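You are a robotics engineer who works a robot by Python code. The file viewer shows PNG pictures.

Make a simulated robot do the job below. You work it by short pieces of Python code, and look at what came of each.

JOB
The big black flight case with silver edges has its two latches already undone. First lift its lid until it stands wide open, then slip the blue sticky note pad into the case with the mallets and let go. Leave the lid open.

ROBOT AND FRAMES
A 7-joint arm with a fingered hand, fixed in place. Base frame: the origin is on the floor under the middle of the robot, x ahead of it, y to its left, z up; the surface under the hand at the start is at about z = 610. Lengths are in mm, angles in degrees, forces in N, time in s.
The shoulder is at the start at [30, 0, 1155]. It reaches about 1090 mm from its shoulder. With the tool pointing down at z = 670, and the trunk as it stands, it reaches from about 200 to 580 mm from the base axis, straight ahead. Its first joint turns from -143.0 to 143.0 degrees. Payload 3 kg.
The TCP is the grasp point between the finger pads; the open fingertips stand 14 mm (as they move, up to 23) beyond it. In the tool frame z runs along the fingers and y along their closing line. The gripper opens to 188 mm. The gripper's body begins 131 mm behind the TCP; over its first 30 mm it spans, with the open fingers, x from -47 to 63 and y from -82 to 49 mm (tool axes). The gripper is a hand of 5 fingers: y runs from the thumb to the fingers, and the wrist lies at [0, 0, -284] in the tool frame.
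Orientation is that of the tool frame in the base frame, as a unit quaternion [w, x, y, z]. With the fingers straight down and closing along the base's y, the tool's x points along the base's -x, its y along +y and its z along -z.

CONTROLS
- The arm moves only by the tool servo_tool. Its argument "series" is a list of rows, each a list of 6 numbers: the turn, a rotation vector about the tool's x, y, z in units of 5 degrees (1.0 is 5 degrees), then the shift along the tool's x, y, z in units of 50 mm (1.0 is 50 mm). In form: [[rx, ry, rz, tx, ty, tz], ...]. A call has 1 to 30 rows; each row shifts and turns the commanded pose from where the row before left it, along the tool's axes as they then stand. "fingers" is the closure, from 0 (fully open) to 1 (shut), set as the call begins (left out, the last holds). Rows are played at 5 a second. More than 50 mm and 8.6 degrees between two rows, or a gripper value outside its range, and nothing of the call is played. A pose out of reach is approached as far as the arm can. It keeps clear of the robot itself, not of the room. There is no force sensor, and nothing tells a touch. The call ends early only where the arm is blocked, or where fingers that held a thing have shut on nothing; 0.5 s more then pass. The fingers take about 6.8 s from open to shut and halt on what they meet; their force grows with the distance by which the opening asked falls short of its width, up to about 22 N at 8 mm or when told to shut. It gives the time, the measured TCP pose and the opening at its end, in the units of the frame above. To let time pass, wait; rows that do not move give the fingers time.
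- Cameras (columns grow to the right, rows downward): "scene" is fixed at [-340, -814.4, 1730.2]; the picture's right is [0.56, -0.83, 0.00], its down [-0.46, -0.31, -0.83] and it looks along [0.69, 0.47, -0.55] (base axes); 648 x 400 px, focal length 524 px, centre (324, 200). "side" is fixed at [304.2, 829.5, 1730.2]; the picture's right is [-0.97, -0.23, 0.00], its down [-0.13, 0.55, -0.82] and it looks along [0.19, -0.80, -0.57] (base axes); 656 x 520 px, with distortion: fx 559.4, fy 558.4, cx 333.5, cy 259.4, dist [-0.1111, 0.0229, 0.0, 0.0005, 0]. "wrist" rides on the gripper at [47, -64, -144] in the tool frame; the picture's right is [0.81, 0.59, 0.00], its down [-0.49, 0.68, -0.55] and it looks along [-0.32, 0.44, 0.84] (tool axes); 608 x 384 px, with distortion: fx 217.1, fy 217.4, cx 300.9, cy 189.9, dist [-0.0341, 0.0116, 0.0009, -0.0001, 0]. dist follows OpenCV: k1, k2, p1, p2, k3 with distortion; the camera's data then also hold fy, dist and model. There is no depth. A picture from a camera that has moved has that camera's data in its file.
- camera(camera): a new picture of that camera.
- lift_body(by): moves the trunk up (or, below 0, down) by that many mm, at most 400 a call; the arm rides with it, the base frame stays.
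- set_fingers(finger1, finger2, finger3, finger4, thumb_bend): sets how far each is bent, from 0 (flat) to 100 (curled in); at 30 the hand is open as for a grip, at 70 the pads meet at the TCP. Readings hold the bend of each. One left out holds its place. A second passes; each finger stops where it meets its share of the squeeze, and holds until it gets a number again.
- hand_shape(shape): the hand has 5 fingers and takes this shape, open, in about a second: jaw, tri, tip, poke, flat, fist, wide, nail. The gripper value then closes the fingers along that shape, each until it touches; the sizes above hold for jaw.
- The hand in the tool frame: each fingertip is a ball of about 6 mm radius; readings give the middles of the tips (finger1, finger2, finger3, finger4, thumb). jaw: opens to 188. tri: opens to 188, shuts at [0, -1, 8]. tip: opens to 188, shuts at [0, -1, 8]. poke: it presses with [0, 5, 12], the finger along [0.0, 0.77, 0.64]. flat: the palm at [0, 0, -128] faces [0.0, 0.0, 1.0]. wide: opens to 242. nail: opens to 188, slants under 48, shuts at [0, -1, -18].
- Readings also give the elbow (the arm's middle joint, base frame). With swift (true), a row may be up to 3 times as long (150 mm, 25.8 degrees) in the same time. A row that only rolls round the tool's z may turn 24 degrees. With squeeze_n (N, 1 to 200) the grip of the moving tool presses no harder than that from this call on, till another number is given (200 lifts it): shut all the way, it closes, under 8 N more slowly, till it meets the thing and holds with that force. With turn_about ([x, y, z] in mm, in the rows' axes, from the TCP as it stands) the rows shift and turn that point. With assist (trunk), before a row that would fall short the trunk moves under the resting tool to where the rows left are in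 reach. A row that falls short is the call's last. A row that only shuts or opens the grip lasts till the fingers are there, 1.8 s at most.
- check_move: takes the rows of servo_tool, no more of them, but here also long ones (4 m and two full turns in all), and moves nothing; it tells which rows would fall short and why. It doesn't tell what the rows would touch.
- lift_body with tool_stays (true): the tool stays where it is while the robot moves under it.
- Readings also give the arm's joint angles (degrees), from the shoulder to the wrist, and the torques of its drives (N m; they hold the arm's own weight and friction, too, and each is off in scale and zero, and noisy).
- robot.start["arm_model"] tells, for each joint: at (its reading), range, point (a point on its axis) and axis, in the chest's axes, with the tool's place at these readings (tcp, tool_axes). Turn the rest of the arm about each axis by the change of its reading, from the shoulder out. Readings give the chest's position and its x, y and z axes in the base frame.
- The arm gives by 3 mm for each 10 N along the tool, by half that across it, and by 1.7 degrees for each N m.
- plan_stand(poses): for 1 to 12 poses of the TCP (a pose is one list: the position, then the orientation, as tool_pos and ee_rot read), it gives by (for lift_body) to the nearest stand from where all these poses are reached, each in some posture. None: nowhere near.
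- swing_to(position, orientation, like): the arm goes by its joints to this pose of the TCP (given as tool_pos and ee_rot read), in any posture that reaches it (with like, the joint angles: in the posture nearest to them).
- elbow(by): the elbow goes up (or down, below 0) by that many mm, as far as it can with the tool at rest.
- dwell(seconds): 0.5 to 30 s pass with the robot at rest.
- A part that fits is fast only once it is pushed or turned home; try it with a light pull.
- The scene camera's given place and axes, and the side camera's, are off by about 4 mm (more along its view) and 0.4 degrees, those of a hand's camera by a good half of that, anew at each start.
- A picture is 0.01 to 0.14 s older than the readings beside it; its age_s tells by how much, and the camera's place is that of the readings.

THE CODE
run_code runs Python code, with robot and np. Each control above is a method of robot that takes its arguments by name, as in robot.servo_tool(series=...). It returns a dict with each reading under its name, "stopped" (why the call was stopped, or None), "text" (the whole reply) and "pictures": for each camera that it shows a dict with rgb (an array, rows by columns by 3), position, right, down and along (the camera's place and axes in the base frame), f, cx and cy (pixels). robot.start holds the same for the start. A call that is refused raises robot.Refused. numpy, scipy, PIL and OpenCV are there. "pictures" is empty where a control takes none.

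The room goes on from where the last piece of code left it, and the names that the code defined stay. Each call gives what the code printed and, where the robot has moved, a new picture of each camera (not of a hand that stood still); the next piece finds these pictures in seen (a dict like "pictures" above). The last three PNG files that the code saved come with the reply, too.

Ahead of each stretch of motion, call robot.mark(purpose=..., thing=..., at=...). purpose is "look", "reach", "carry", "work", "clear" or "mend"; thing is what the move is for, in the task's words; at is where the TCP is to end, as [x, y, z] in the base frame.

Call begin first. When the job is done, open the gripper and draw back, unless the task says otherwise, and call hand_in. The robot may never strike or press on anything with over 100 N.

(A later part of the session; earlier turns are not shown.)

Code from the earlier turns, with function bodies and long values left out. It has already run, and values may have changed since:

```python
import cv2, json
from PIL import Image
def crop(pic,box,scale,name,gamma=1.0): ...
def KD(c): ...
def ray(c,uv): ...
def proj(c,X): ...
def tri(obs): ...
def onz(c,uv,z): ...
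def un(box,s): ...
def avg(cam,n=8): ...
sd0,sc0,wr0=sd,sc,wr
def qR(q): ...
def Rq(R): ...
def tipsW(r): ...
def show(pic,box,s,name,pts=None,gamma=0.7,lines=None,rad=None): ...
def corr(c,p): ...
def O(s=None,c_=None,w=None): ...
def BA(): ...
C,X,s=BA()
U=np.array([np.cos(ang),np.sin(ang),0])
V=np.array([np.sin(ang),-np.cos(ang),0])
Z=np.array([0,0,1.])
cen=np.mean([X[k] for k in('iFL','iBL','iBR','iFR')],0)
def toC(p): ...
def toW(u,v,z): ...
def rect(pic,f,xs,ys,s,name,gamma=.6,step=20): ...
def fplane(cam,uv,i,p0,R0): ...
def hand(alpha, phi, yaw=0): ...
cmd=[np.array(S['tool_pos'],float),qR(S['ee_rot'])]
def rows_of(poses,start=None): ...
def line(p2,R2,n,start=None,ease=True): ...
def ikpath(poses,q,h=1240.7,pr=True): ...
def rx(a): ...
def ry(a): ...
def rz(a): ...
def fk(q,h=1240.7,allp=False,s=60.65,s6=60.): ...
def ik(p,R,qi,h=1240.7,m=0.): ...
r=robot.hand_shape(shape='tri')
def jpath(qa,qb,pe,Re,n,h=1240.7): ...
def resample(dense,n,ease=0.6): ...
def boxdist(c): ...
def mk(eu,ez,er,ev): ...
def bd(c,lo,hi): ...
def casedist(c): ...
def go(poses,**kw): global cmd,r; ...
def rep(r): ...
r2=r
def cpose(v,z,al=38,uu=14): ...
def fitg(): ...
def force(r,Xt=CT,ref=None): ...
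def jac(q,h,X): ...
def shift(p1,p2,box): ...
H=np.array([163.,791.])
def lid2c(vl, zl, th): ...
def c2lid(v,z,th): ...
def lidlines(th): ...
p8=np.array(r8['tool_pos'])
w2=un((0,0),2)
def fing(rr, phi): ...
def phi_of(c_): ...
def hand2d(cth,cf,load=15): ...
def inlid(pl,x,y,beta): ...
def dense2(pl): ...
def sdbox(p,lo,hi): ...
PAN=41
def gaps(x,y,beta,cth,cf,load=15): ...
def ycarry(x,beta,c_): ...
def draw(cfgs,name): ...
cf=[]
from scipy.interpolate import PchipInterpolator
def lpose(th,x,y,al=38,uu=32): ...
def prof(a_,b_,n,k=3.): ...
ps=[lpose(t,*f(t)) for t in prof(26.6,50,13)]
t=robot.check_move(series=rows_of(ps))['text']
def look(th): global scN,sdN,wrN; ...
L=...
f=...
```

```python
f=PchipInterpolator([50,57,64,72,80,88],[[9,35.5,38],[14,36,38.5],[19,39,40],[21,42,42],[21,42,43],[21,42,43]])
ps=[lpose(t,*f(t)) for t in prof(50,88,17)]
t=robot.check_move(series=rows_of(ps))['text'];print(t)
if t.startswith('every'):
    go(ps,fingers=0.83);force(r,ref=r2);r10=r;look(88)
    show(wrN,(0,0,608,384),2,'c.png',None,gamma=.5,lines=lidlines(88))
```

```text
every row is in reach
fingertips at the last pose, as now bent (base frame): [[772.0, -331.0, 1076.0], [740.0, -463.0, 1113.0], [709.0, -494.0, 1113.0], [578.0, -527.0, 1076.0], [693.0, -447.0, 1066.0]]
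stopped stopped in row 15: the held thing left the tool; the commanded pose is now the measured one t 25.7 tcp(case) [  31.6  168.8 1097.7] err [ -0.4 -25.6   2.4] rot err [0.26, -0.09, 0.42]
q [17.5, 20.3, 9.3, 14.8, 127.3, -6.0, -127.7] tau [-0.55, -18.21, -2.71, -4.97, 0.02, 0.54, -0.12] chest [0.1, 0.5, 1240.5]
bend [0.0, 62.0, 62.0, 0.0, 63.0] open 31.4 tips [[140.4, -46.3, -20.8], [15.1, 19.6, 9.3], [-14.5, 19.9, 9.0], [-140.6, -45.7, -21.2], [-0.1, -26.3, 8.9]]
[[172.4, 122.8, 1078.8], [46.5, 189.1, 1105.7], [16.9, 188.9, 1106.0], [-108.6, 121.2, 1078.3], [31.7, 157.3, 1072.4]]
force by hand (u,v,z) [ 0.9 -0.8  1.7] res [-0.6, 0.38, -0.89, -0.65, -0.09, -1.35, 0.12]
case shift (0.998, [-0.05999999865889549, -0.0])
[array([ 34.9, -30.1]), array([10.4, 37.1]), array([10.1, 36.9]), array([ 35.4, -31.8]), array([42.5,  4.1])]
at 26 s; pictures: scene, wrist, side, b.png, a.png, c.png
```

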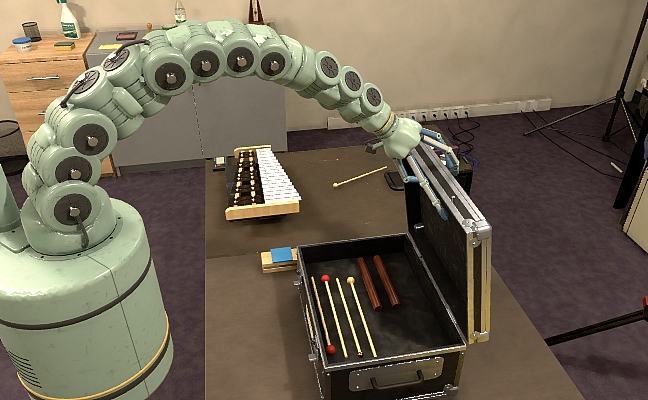

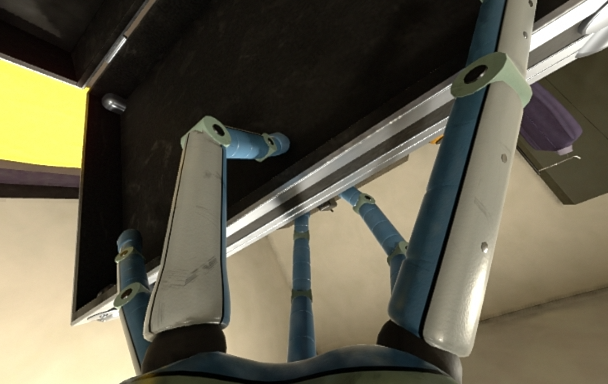

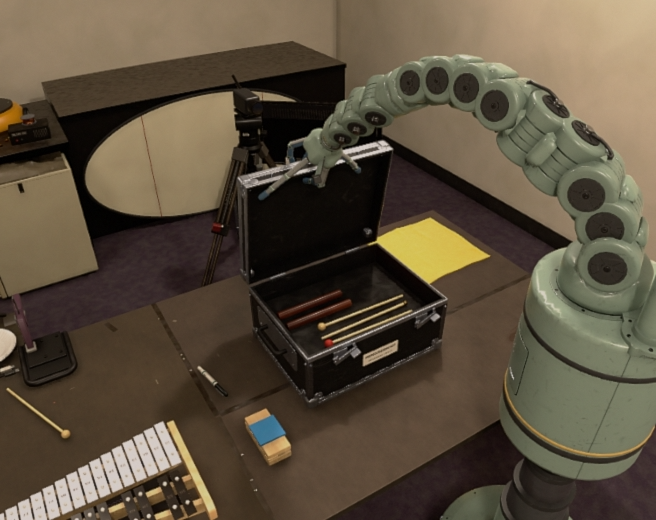

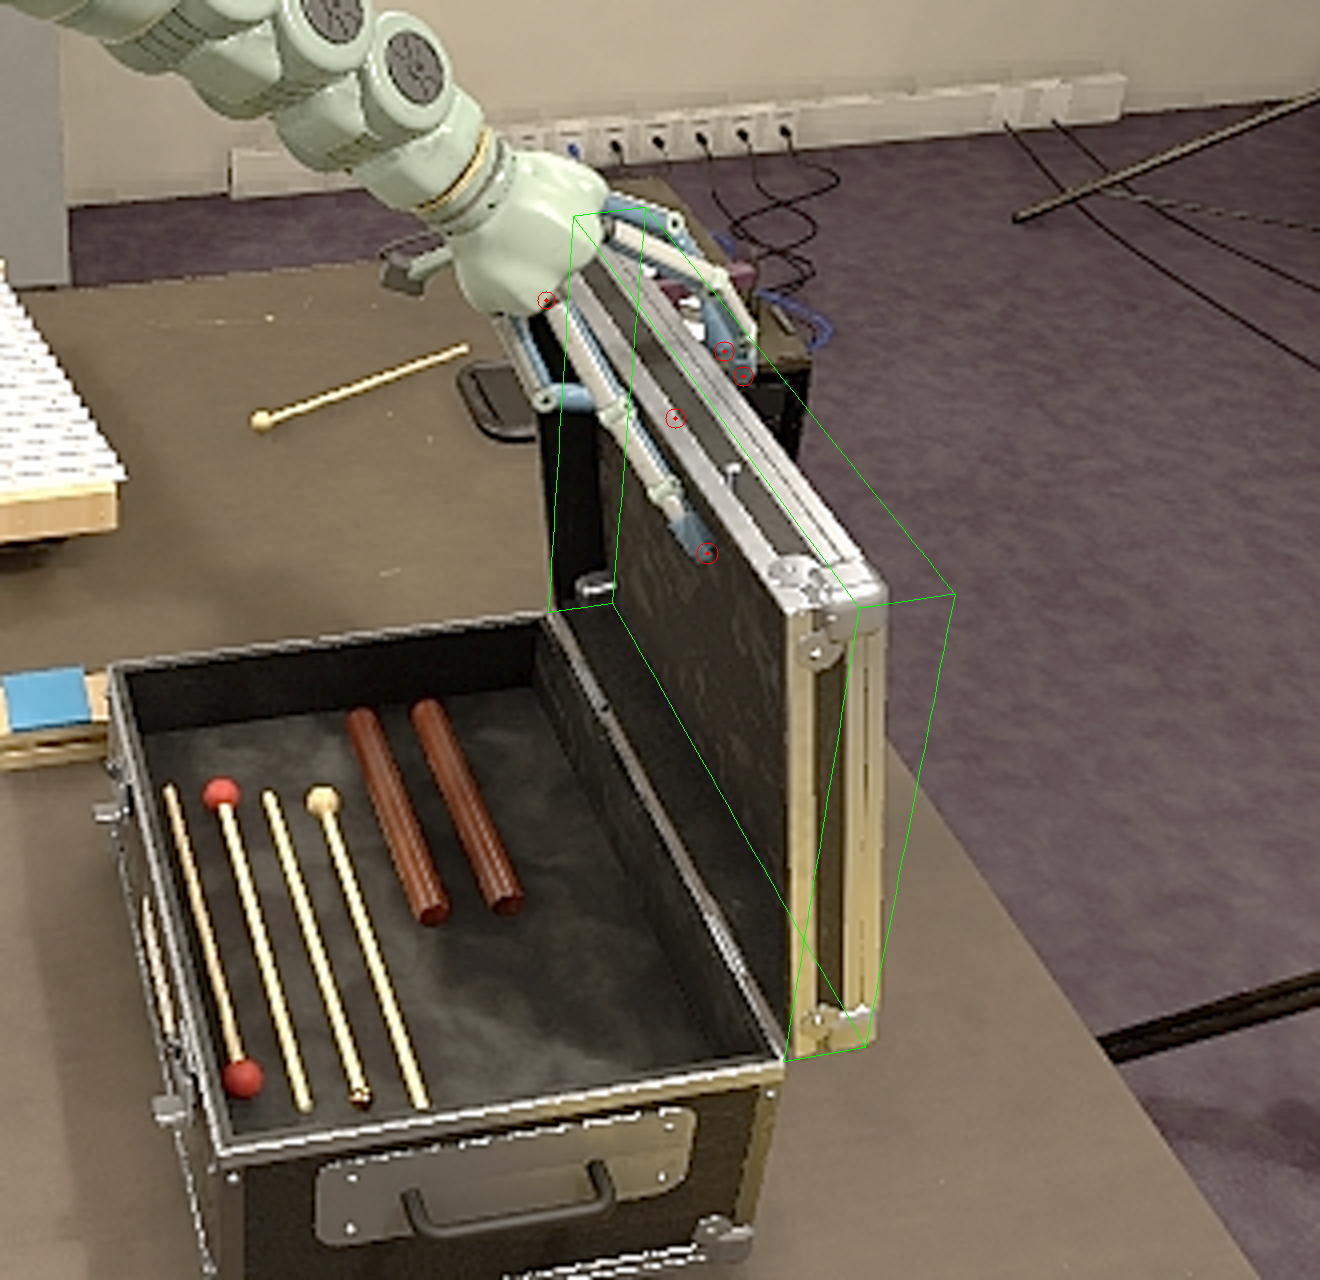

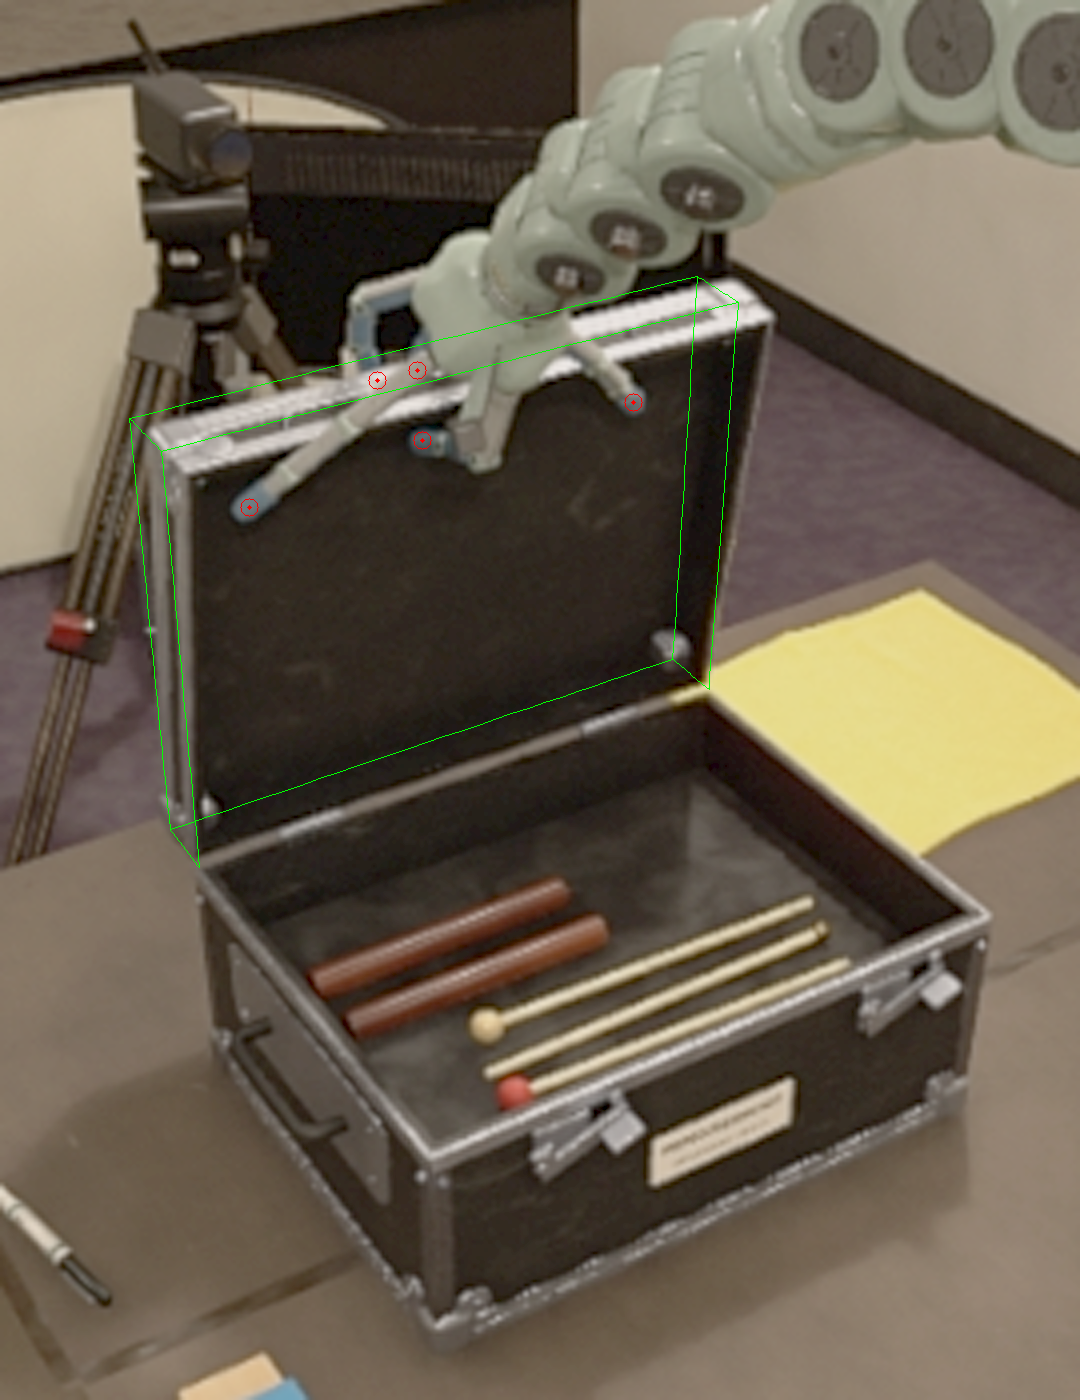

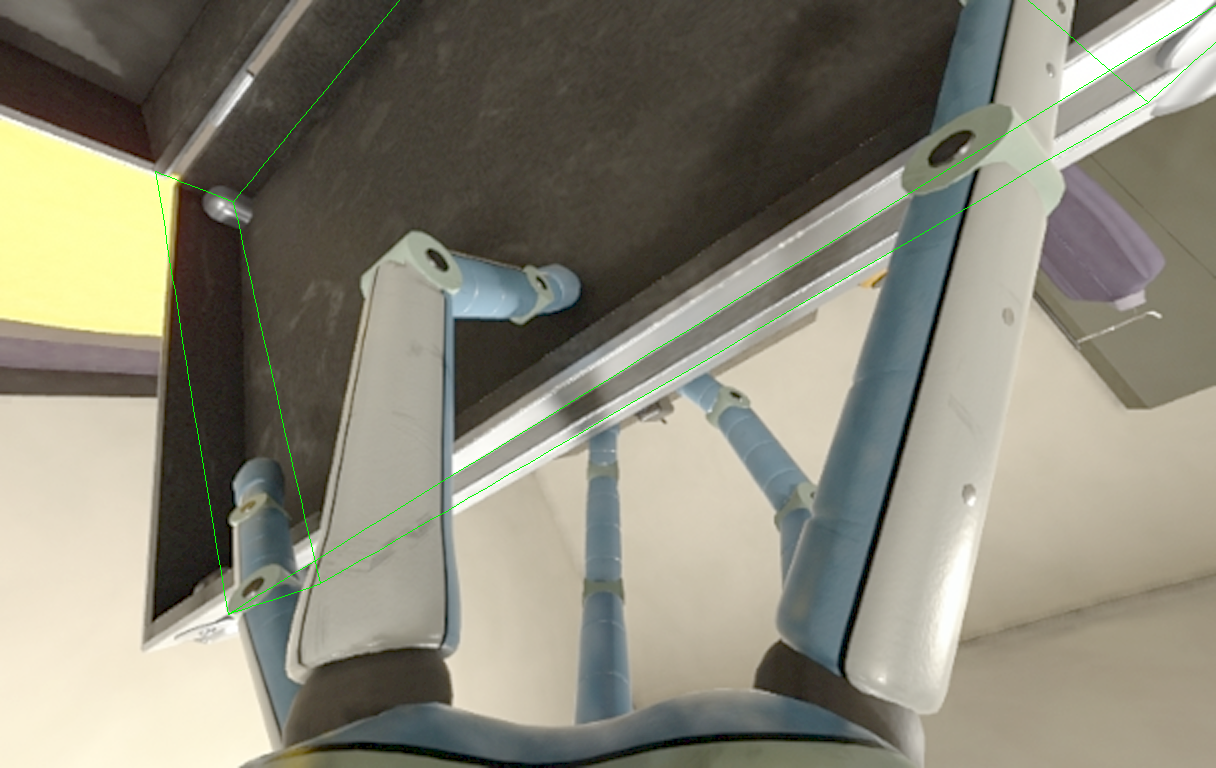

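```python
cmd=[np.array(r['tool_pos'],float),qR(r['ee_rot'])]
b4=un((270,80),4);a4=un((200,70),4)
Xc,e=tri([(scN,b4(786,611)),(sdN,a4(772,320)),(wrN,w2(143,647))]);print(toC(Xc),e)
def onu(cam,uv,uu):
    o,d=ray(cam,uv);return toC(o+d*(uu-(o-cen)@U)/(d@U))
print(onu(scN,b4(786,611),-214),onu(scN,b4(792,1057),-214),onu(scN,b4(784,1061),-214),onu(scN,b4(222,1160),-214),onu(scN,b4(883,596),-214))
for th in(81,82,83): print(th,c2lid(*toC(Xc)[1:],th),[c2lid(*toC(p)[1:],th)-[-161,791] for p in list(tipsW(r))+[cmd[0]]])
```

```text
[-213.1  115.6 1117. ] [array([0.5, 0.6]), array([-1. , -0.4]), array([-4.7,  1.8])]
[-214.   113.8 1119.3] [-214.   167.7  794.7] [-214.   163.2  792.3] [-214.  -161.2  782.5] [-214.   162.9 1121.3]
81 [-166.4  795.2] [array([33.4,  5.3]), array([17.3, 75. ]), array([17. , 74.9]), array([33.7,  3.7]), array([45.1, 38.4]), array([22. , 53.7])]
82 [-166.4  789.5] [array([33.4,  0.2]), array([16. , 69.6]), array([15.7, 69.5]), array([33.6, -1.4]), array([44.5, 33.5]), array([21.1, 48.4])]
83 [-166.3  783.7] [array([33.4, -4.8]), array([14.9, 64.3]), array([14.5, 64.1]), array([33.7, -6.5]), array([44. , 28.6]), array([20.3, 43.1])]
at 26 s; pictures: none, as the robot has not moved
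```

```python
f=PchipInterpolator([82,87,93],[[21.1,48.4,43],[20.5,45,42],[20,42,40.5]])
ps=[lpose(t,*f(t)) for t in prof(82,93,8)]
t=robot.check_move(series=rows_of(ps+[lpose(x,20,42,40.5-(x-93)*0.5) for x in range(95,114,2)]))['text'];print(t)
go(ps);force(r,ref=r2);r11=r;look(93)
show(wrN,(0,0,608,384),2,'c.png',None,gamma=.5,lines=lidlines(93))
```

```text
would fall short: row 16, 17, 18 (row 16: the arm can't take that pose from this posture; short by 11.0 mm and 1.0 degrees; no clear posture reaches the last pose from here; it does with the tool turned by [-4.0, -11.0, 9.0] degrees about the base axes; with assist the robot looks for a place from which the rows are in reach)
fingertips at the last pose, as now bent (base frame): [[865.0, -420.0, 1026.0], [819.0, -551.0, 1068.0], [798.0, -572.0, 1068.0], [667.0, -620.0, 1027.0], [792.0, -545.0, 1028.0]]
stopped None t 27.8 tcp(case) [  32.2  222.4 1093.6] err [0.2 1.6 1.2] rot err [0.05, 0.01, 0.1]
q [23.4, 24.1, 4.9, 9.8, 148.8, -7.3, -144.9] tau [-0.43, -18.07, -1.79, -3.4, -0.16, -0.05, -0.01] chest [0.2, 0.3, 1240.5]
bend [0.0, 63.0, 63.0, 0.0, 64.0] open 31.2 tips [[139.2, -44.5, -18.2], [12.9, 18.5, 7.7], [-12.2, 17.5, 7.3], [-138.7, -44.7, -18.5], [-0.1, -22.0, 7.9]]
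[[171.4, 179.8, 1071.8], [45.0, 240.3, 1102.7], [19.9, 239.3, 1102.1], [-106.5, 179.2, 1071.5], [32.1, 214.1, 1071.7]]
force by hand (u,v,z) [ 0.2 -0.8  0.8] res [-0.24, 0.57, -0.69, -1.18, 0.06, -1.79, -0.02]
case shift (0.998, [-0.05000000074505806, 0.0])
[array([42.7,  2.1]), array([ 8.7, 60.9]), array([ 9.3, 59.9]), array([43.1,  1.5]), array([41. , 36.3])]
at 28 s; pictures: scene, wrist, side, b.png, a.png, c.png
```

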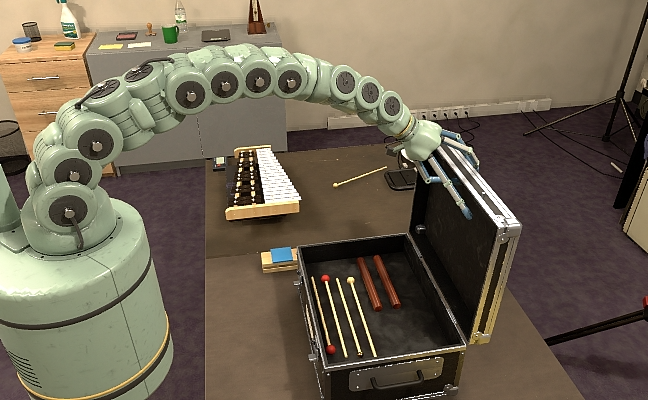

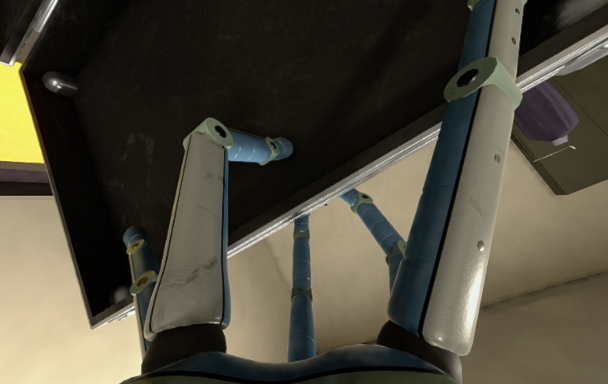

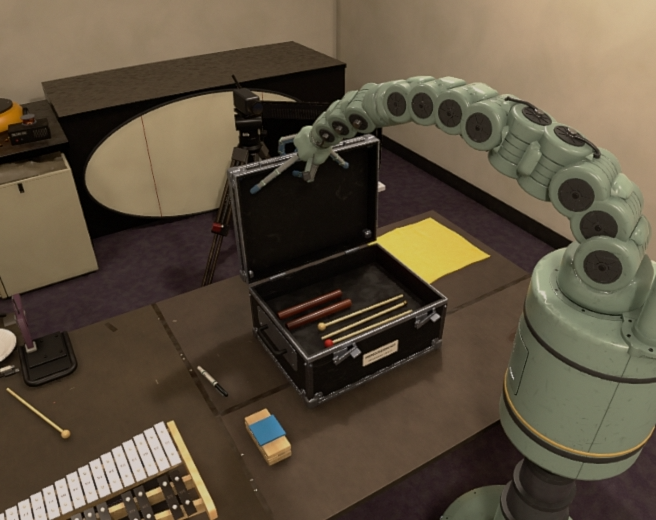

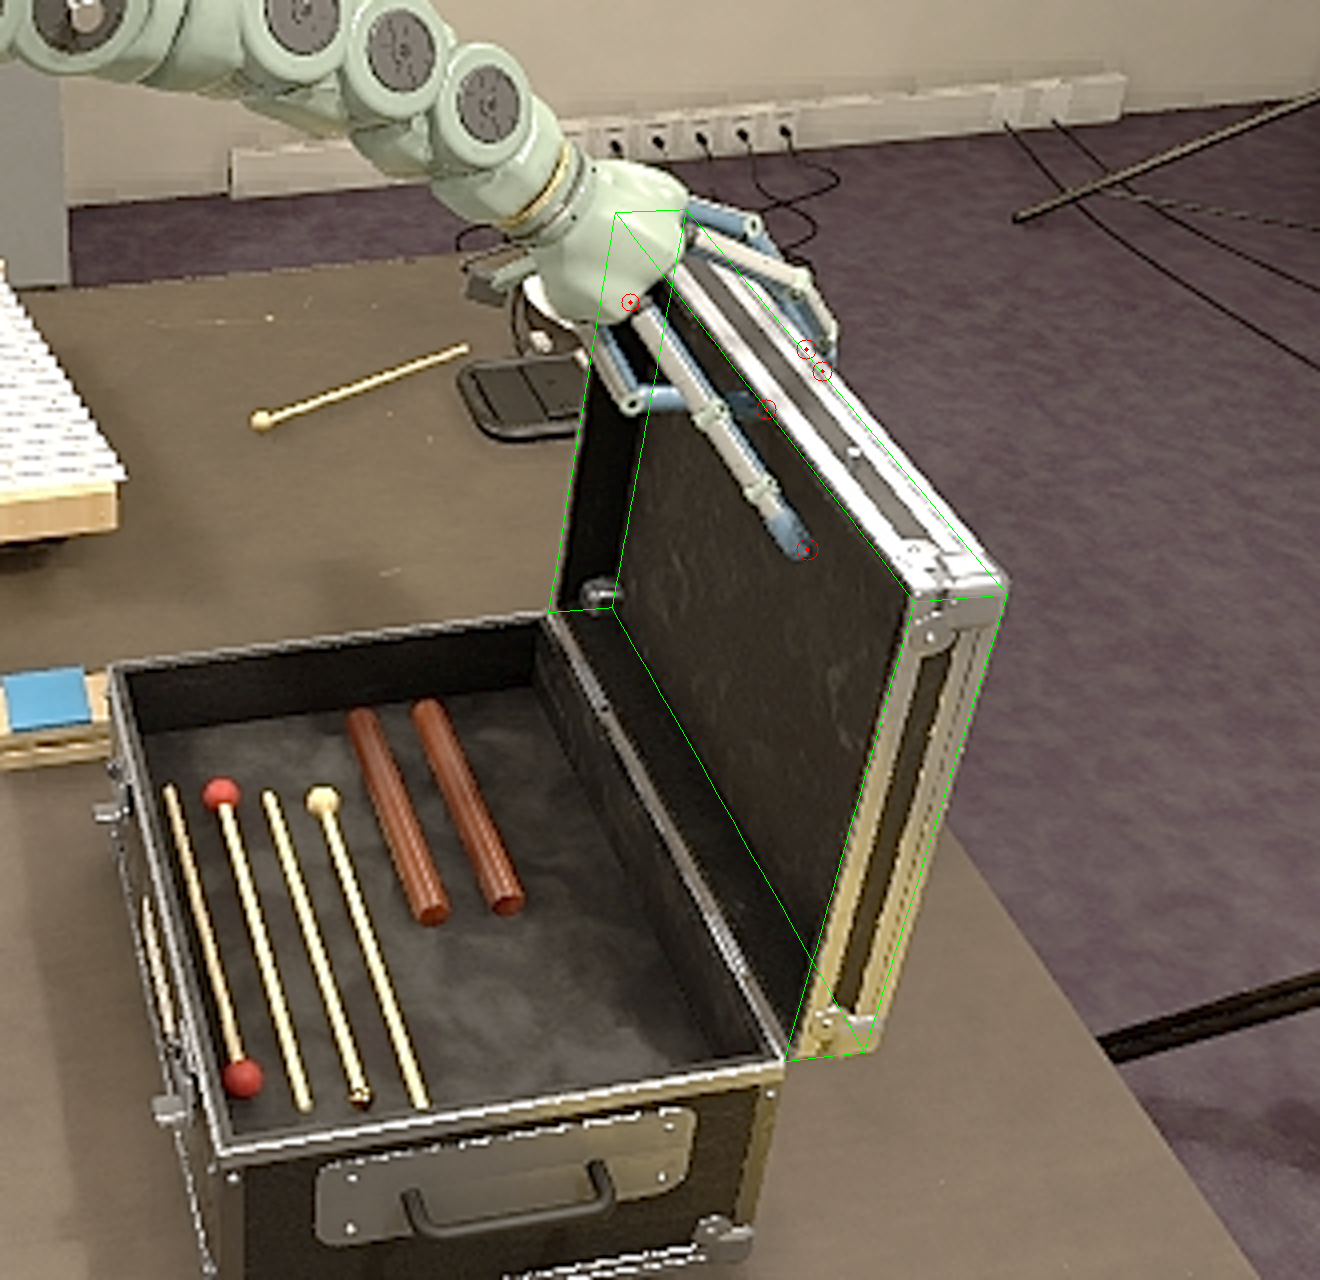

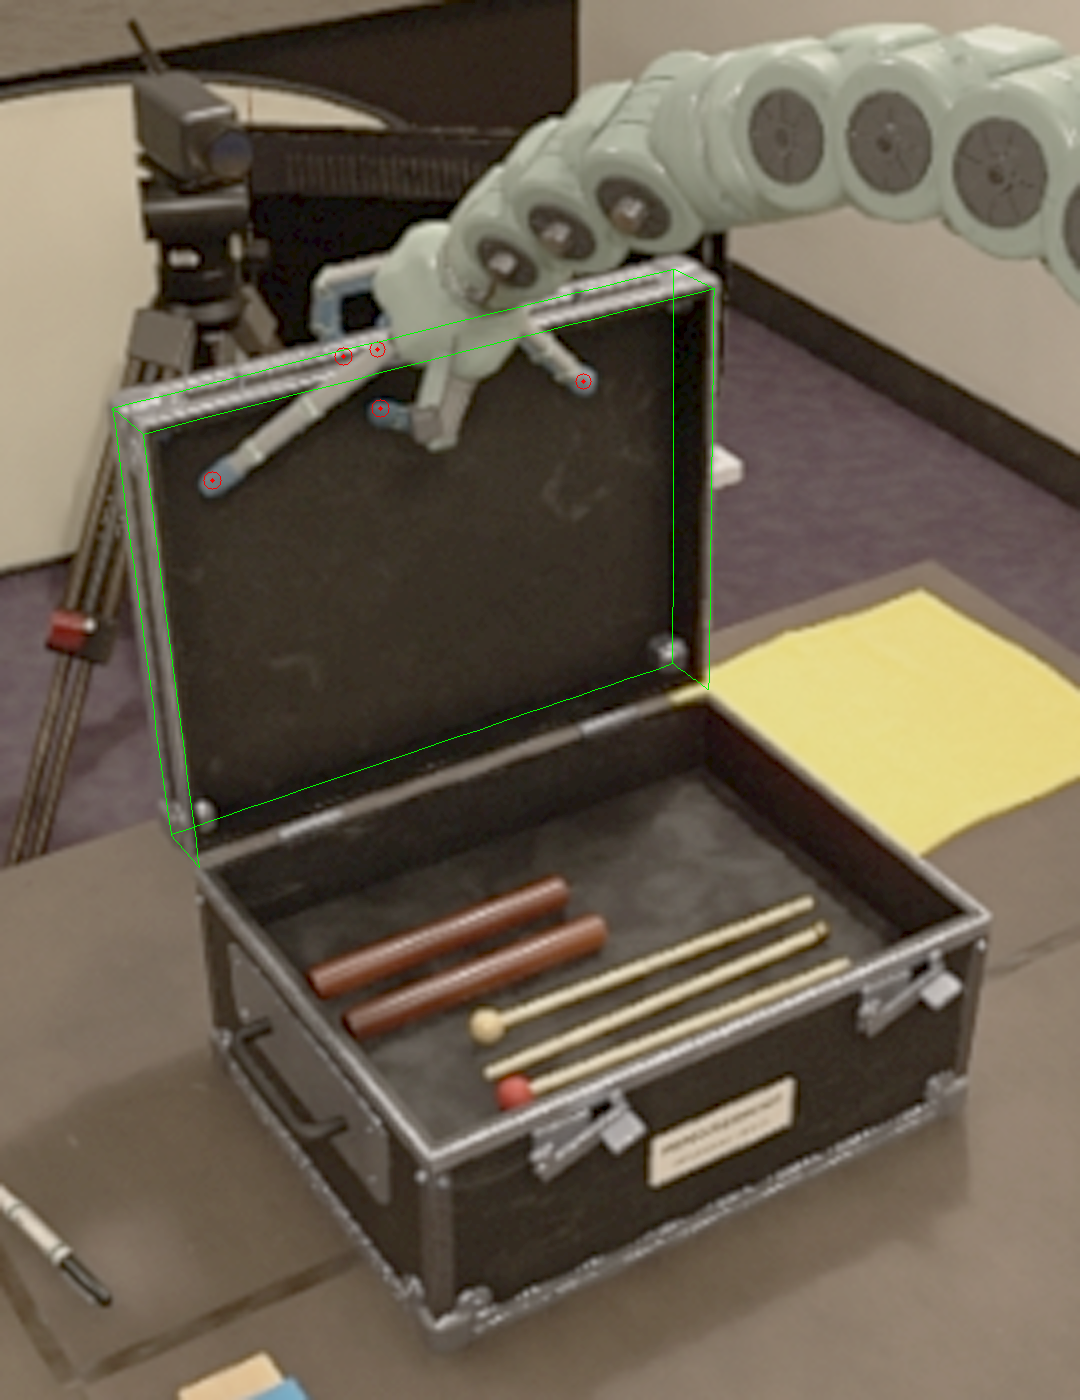

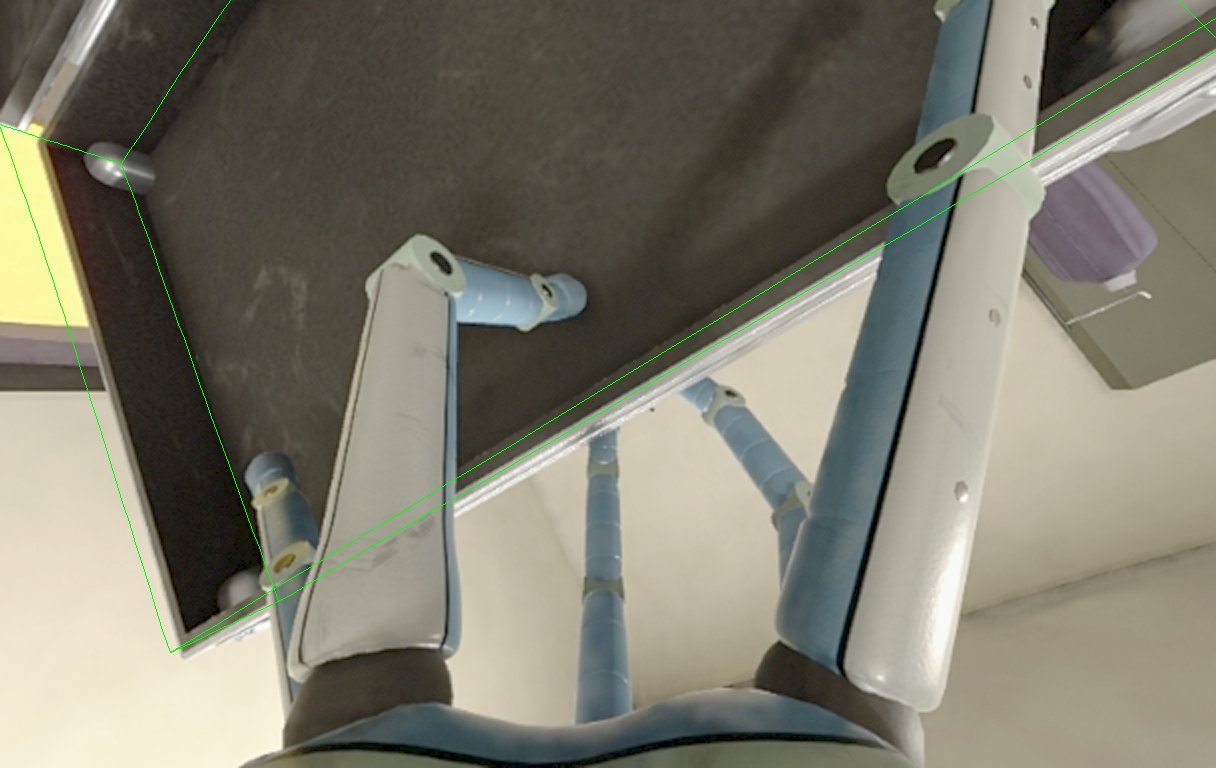

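```python
def lidang(cam):
    # best angle by brightness of the lid's right side strips in the scene picture
    g=cv2.cvtColor(cam['rgb'],cv2.COLOR_RGB2GRAY).astype(np.float32)
    def patch(g,c_,th):
        vv,zz=np.meshgrid(np.arange(-160,100,3.),np.arange(788,842,1.5));q=lid2c(vv.ravel()[0],zz.ravel()[0],th)
        t=np.radians(th);dv=vv-H[0];dz=zz-H[1];v2=H[0]+dv*np.cos(t)+dz*np.sin(t);z2=H[1]-dv*np.sin(t)+dz*np.cos(t)
        Pw=cen-214*U+v2[...,None]*V+z2[...,None]*Z;q=proj(c_,Pw.reshape(-1,3)).reshape(*vv.shape,2).astype(np.float32)
        return cv2.remap(g,q[...,0],q[...,1],cv2.INTER_LINEAR).ravel()
    ref=patch(cv2.cvtColor(scREF['rgb'],cv2.COLOR_RGB2GRAY).astype(np.float32),scREF,93)
    ths=np.arange(85,130,.1);sc_=[np.corrcoef(ref,patch(g,cam,t))[0,1] for t in ths];return round(ths[np.argmax(sc_)],1),round(max(sc_),2)
scREF=scN
r=robot.set_fingers(thumb_bend=40);print(r['bend'])
f=PchipInterpolator([93,100],[[20,42,40.5],[19,43,39]])
ps=[lpose(t,*f(t)) for t in prof(93,100,7,2)]
go(ps);force(r,ref=r11);r12=r;look(100);print(lidang(scN))
```

```text
[0.0, 63.0, 63.0, 0.0, 44.0]
stopped None t 30.9 tcp(case) [  29.9  259.2 1086.2] err [-2.1  0.9  2.3] rot err [-0.14, -0.05, -0.11]
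q [36.2, 28.2, -3.8, 3.9, 156.4, -10.6, -148.9] tau [-0.87, -18.04, -1.22, -2.42, -0.12, -0.34, -0.04] chest [0.1, 0.4, 1240.2]
bend [0.0, 63.0, 63.0, 0.0, 41.0] open 130.3 tips [[139.2, -44.5, -18.2], [13.0, 19.4, 8.2], [-13.3, 18.8, 7.9], [-138.7, -44.7, -18.5], [0.6, -79.9, 8.4]]
[[169.0, 217.1, 1062.7], [42.9, 277.8, 1096.1], [16.6, 277.2, 1095.9], [-108.9, 216.9, 1063.3], [30.3, 215.7, 1018.7]]
force by hand (u,v,z) [-0.  -0.3 -0.3] res [0.41, 0.06, -0.29, -0.12, 0.01, -0.14, 0.03]
case shift (0.998, [-0.05000000074505806, 0.009999999776482582])
[array([47. ,  6.1]), array([ 3.6, 60.1]), array([ 3.9, 59.5]), array([46.5,  5.8]), array([90.6, 12.3])]
(np.float64(99.6), np.float64(0.94))
at 31 s; pictures: scene, wrist, side, b.png, a.png
```

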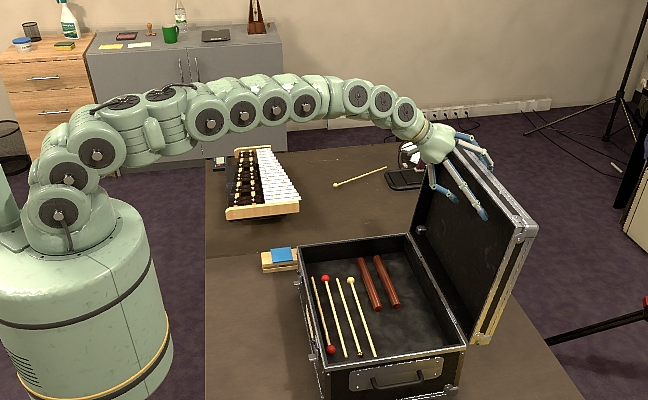

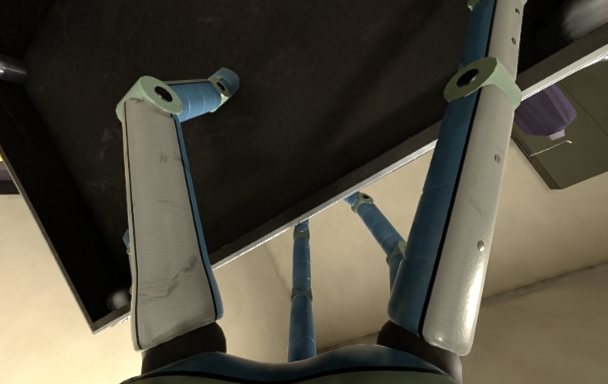

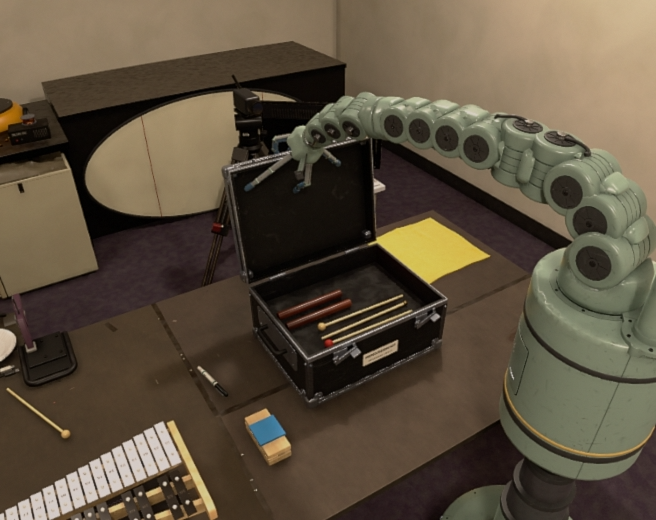

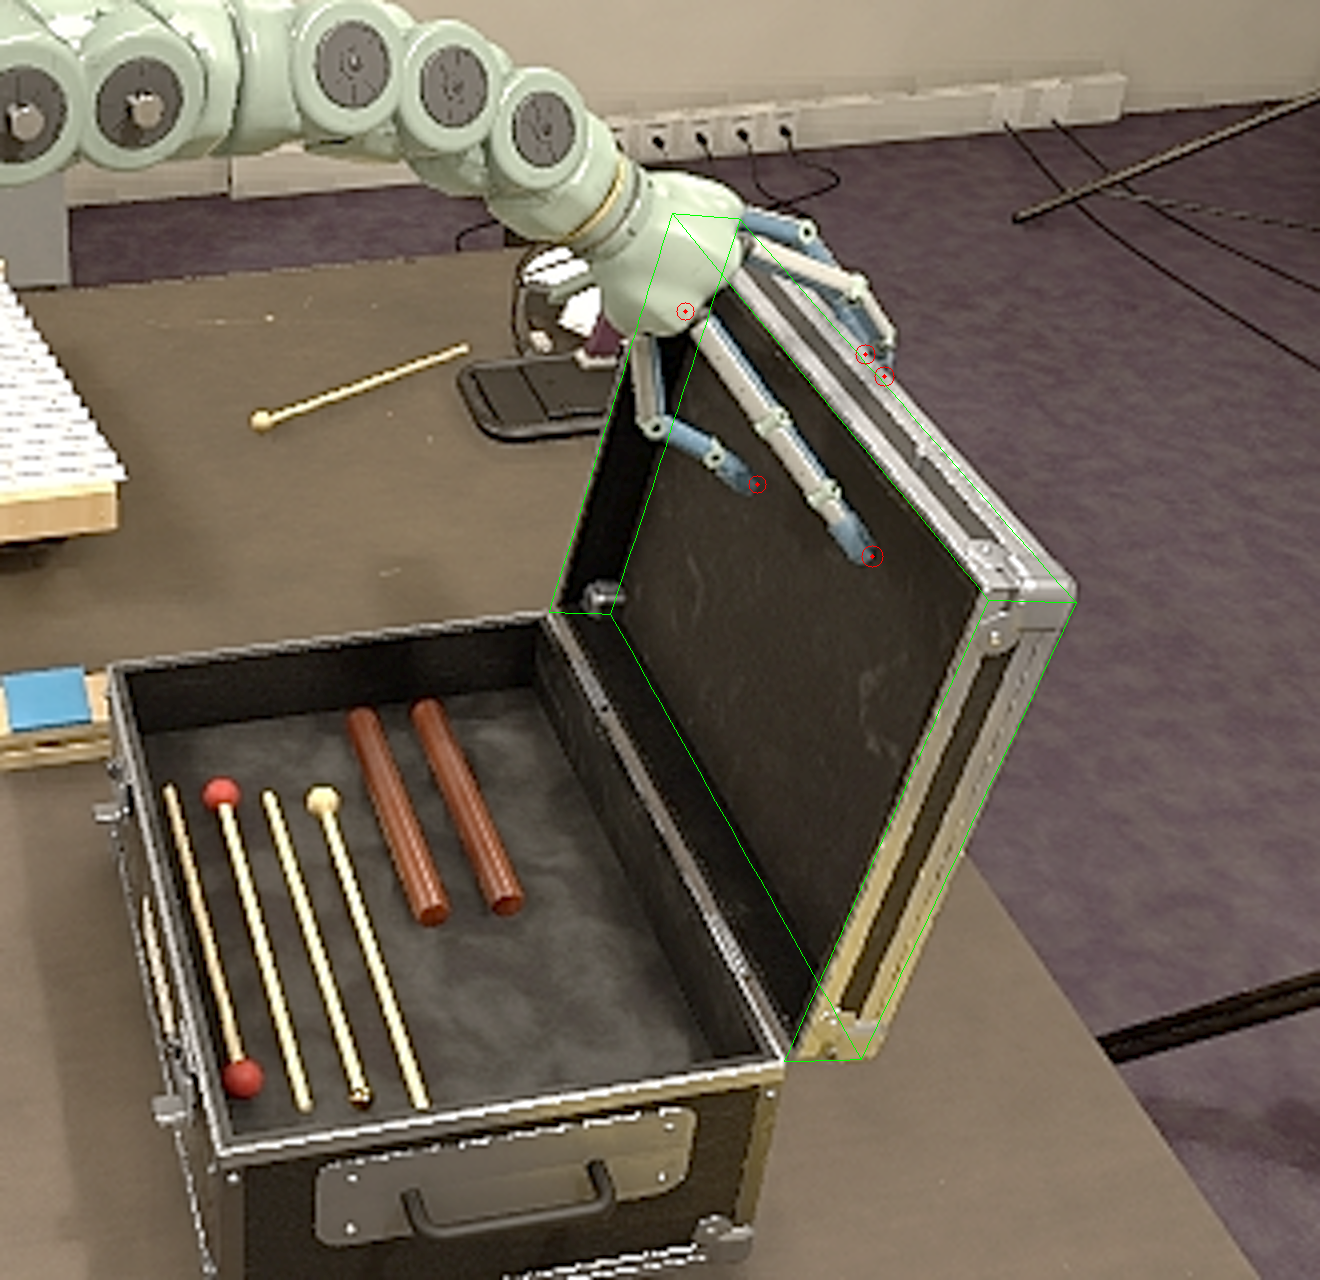

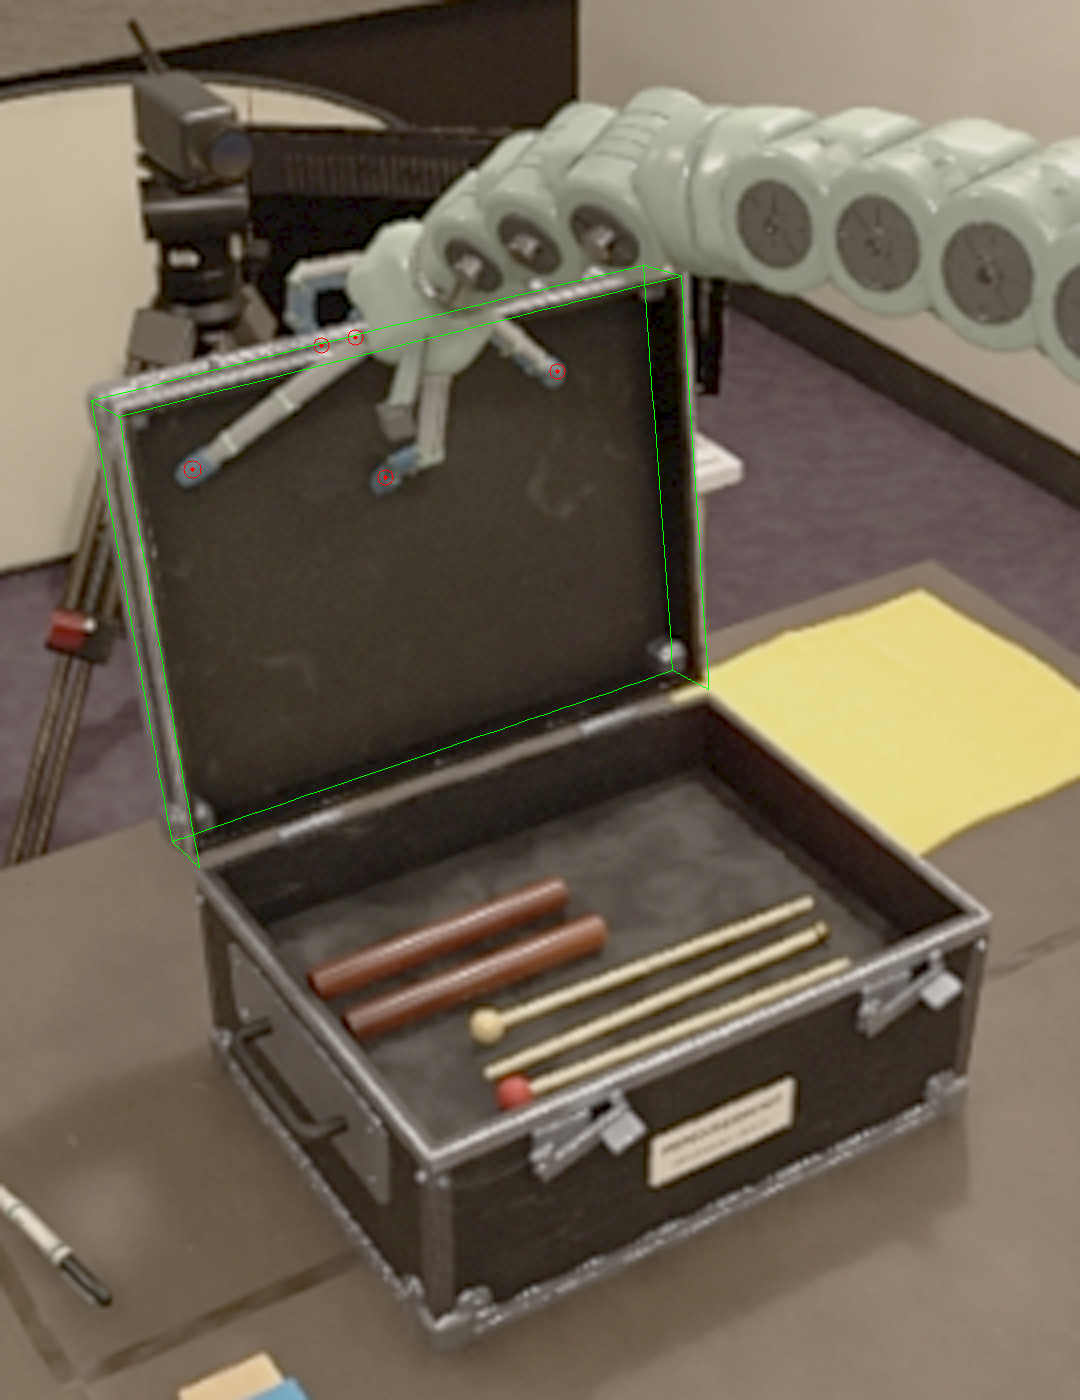

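```python
f=PchipInterpolator([100,104.5],[[19,43,39],[20,42.5,36.5]])
ps=[lpose(t,*f(t)) for t in prof(100,104.5,5,2)]
t=robot.check_move(series=rows_of(ps))['text'];print(t)
if t.startswith('every'):
    go(ps);force(r,ref=r12);r13=r;look(104.5);print(lidang(scN))
```

```text
every row is in reach
fingertips at the last pose, as now bent (base frame): [[835.0, -392.0, 1050.0], [789.0, -524.0, 1086.0], [770.0, -542.0, 1086.0], [639.0, -590.0, 1051.0], [738.0, -492.0, 1006.0]]
stopped None t 32.6 tcp(case) [  31.1  280.2 1074.9] err [-0.9 -0.1  0.2] rot err [-0.06, -0.16, -0.25]
q [37.3, 32.0, -4.4, -1.1, 157.3, -12.7, -152.8] tau [0.05, -19.58, -1.52, -5.14, -0.27, 0.63, 0.03] chest [-0.0, 0.5, 1240.2]
bend [0.0, 63.0, 63.0, 0.0, 41.0] open 130.3 tips [[139.2, -44.5, -18.2], [12.4, 18.1, 6.6], [-13.0, 18.1, 8.5], [-138.7, -44.7, -18.5], [0.6, -79.9, 8.4]]
[[170.2, 239.1, 1049.2], [43.6, 296.2, 1085.5], [18.2, 297.8, 1084.5], [-107.7, 238.8, 1050.6], [31.3, 239.5, 1005.6]]
force by hand (u,v,z) [ 0.2  2.5 -0.1] res [-0.7, -0.3, 0.5, 0.5, 0.04, 0.43, -0.06]
case shift (0.998, [-0.05999999865889549, 0.0])
[array([55.,  9.]), array([ 5.5, 55.3]), array([ 6.1, 57. ]), array([53.7,  8.4]), array([97.1, 20.3])]
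(np.float64(101.1), np.float64(0.94))
at 33 s; pictures: scene, wrist, side, b.png, a.png
```

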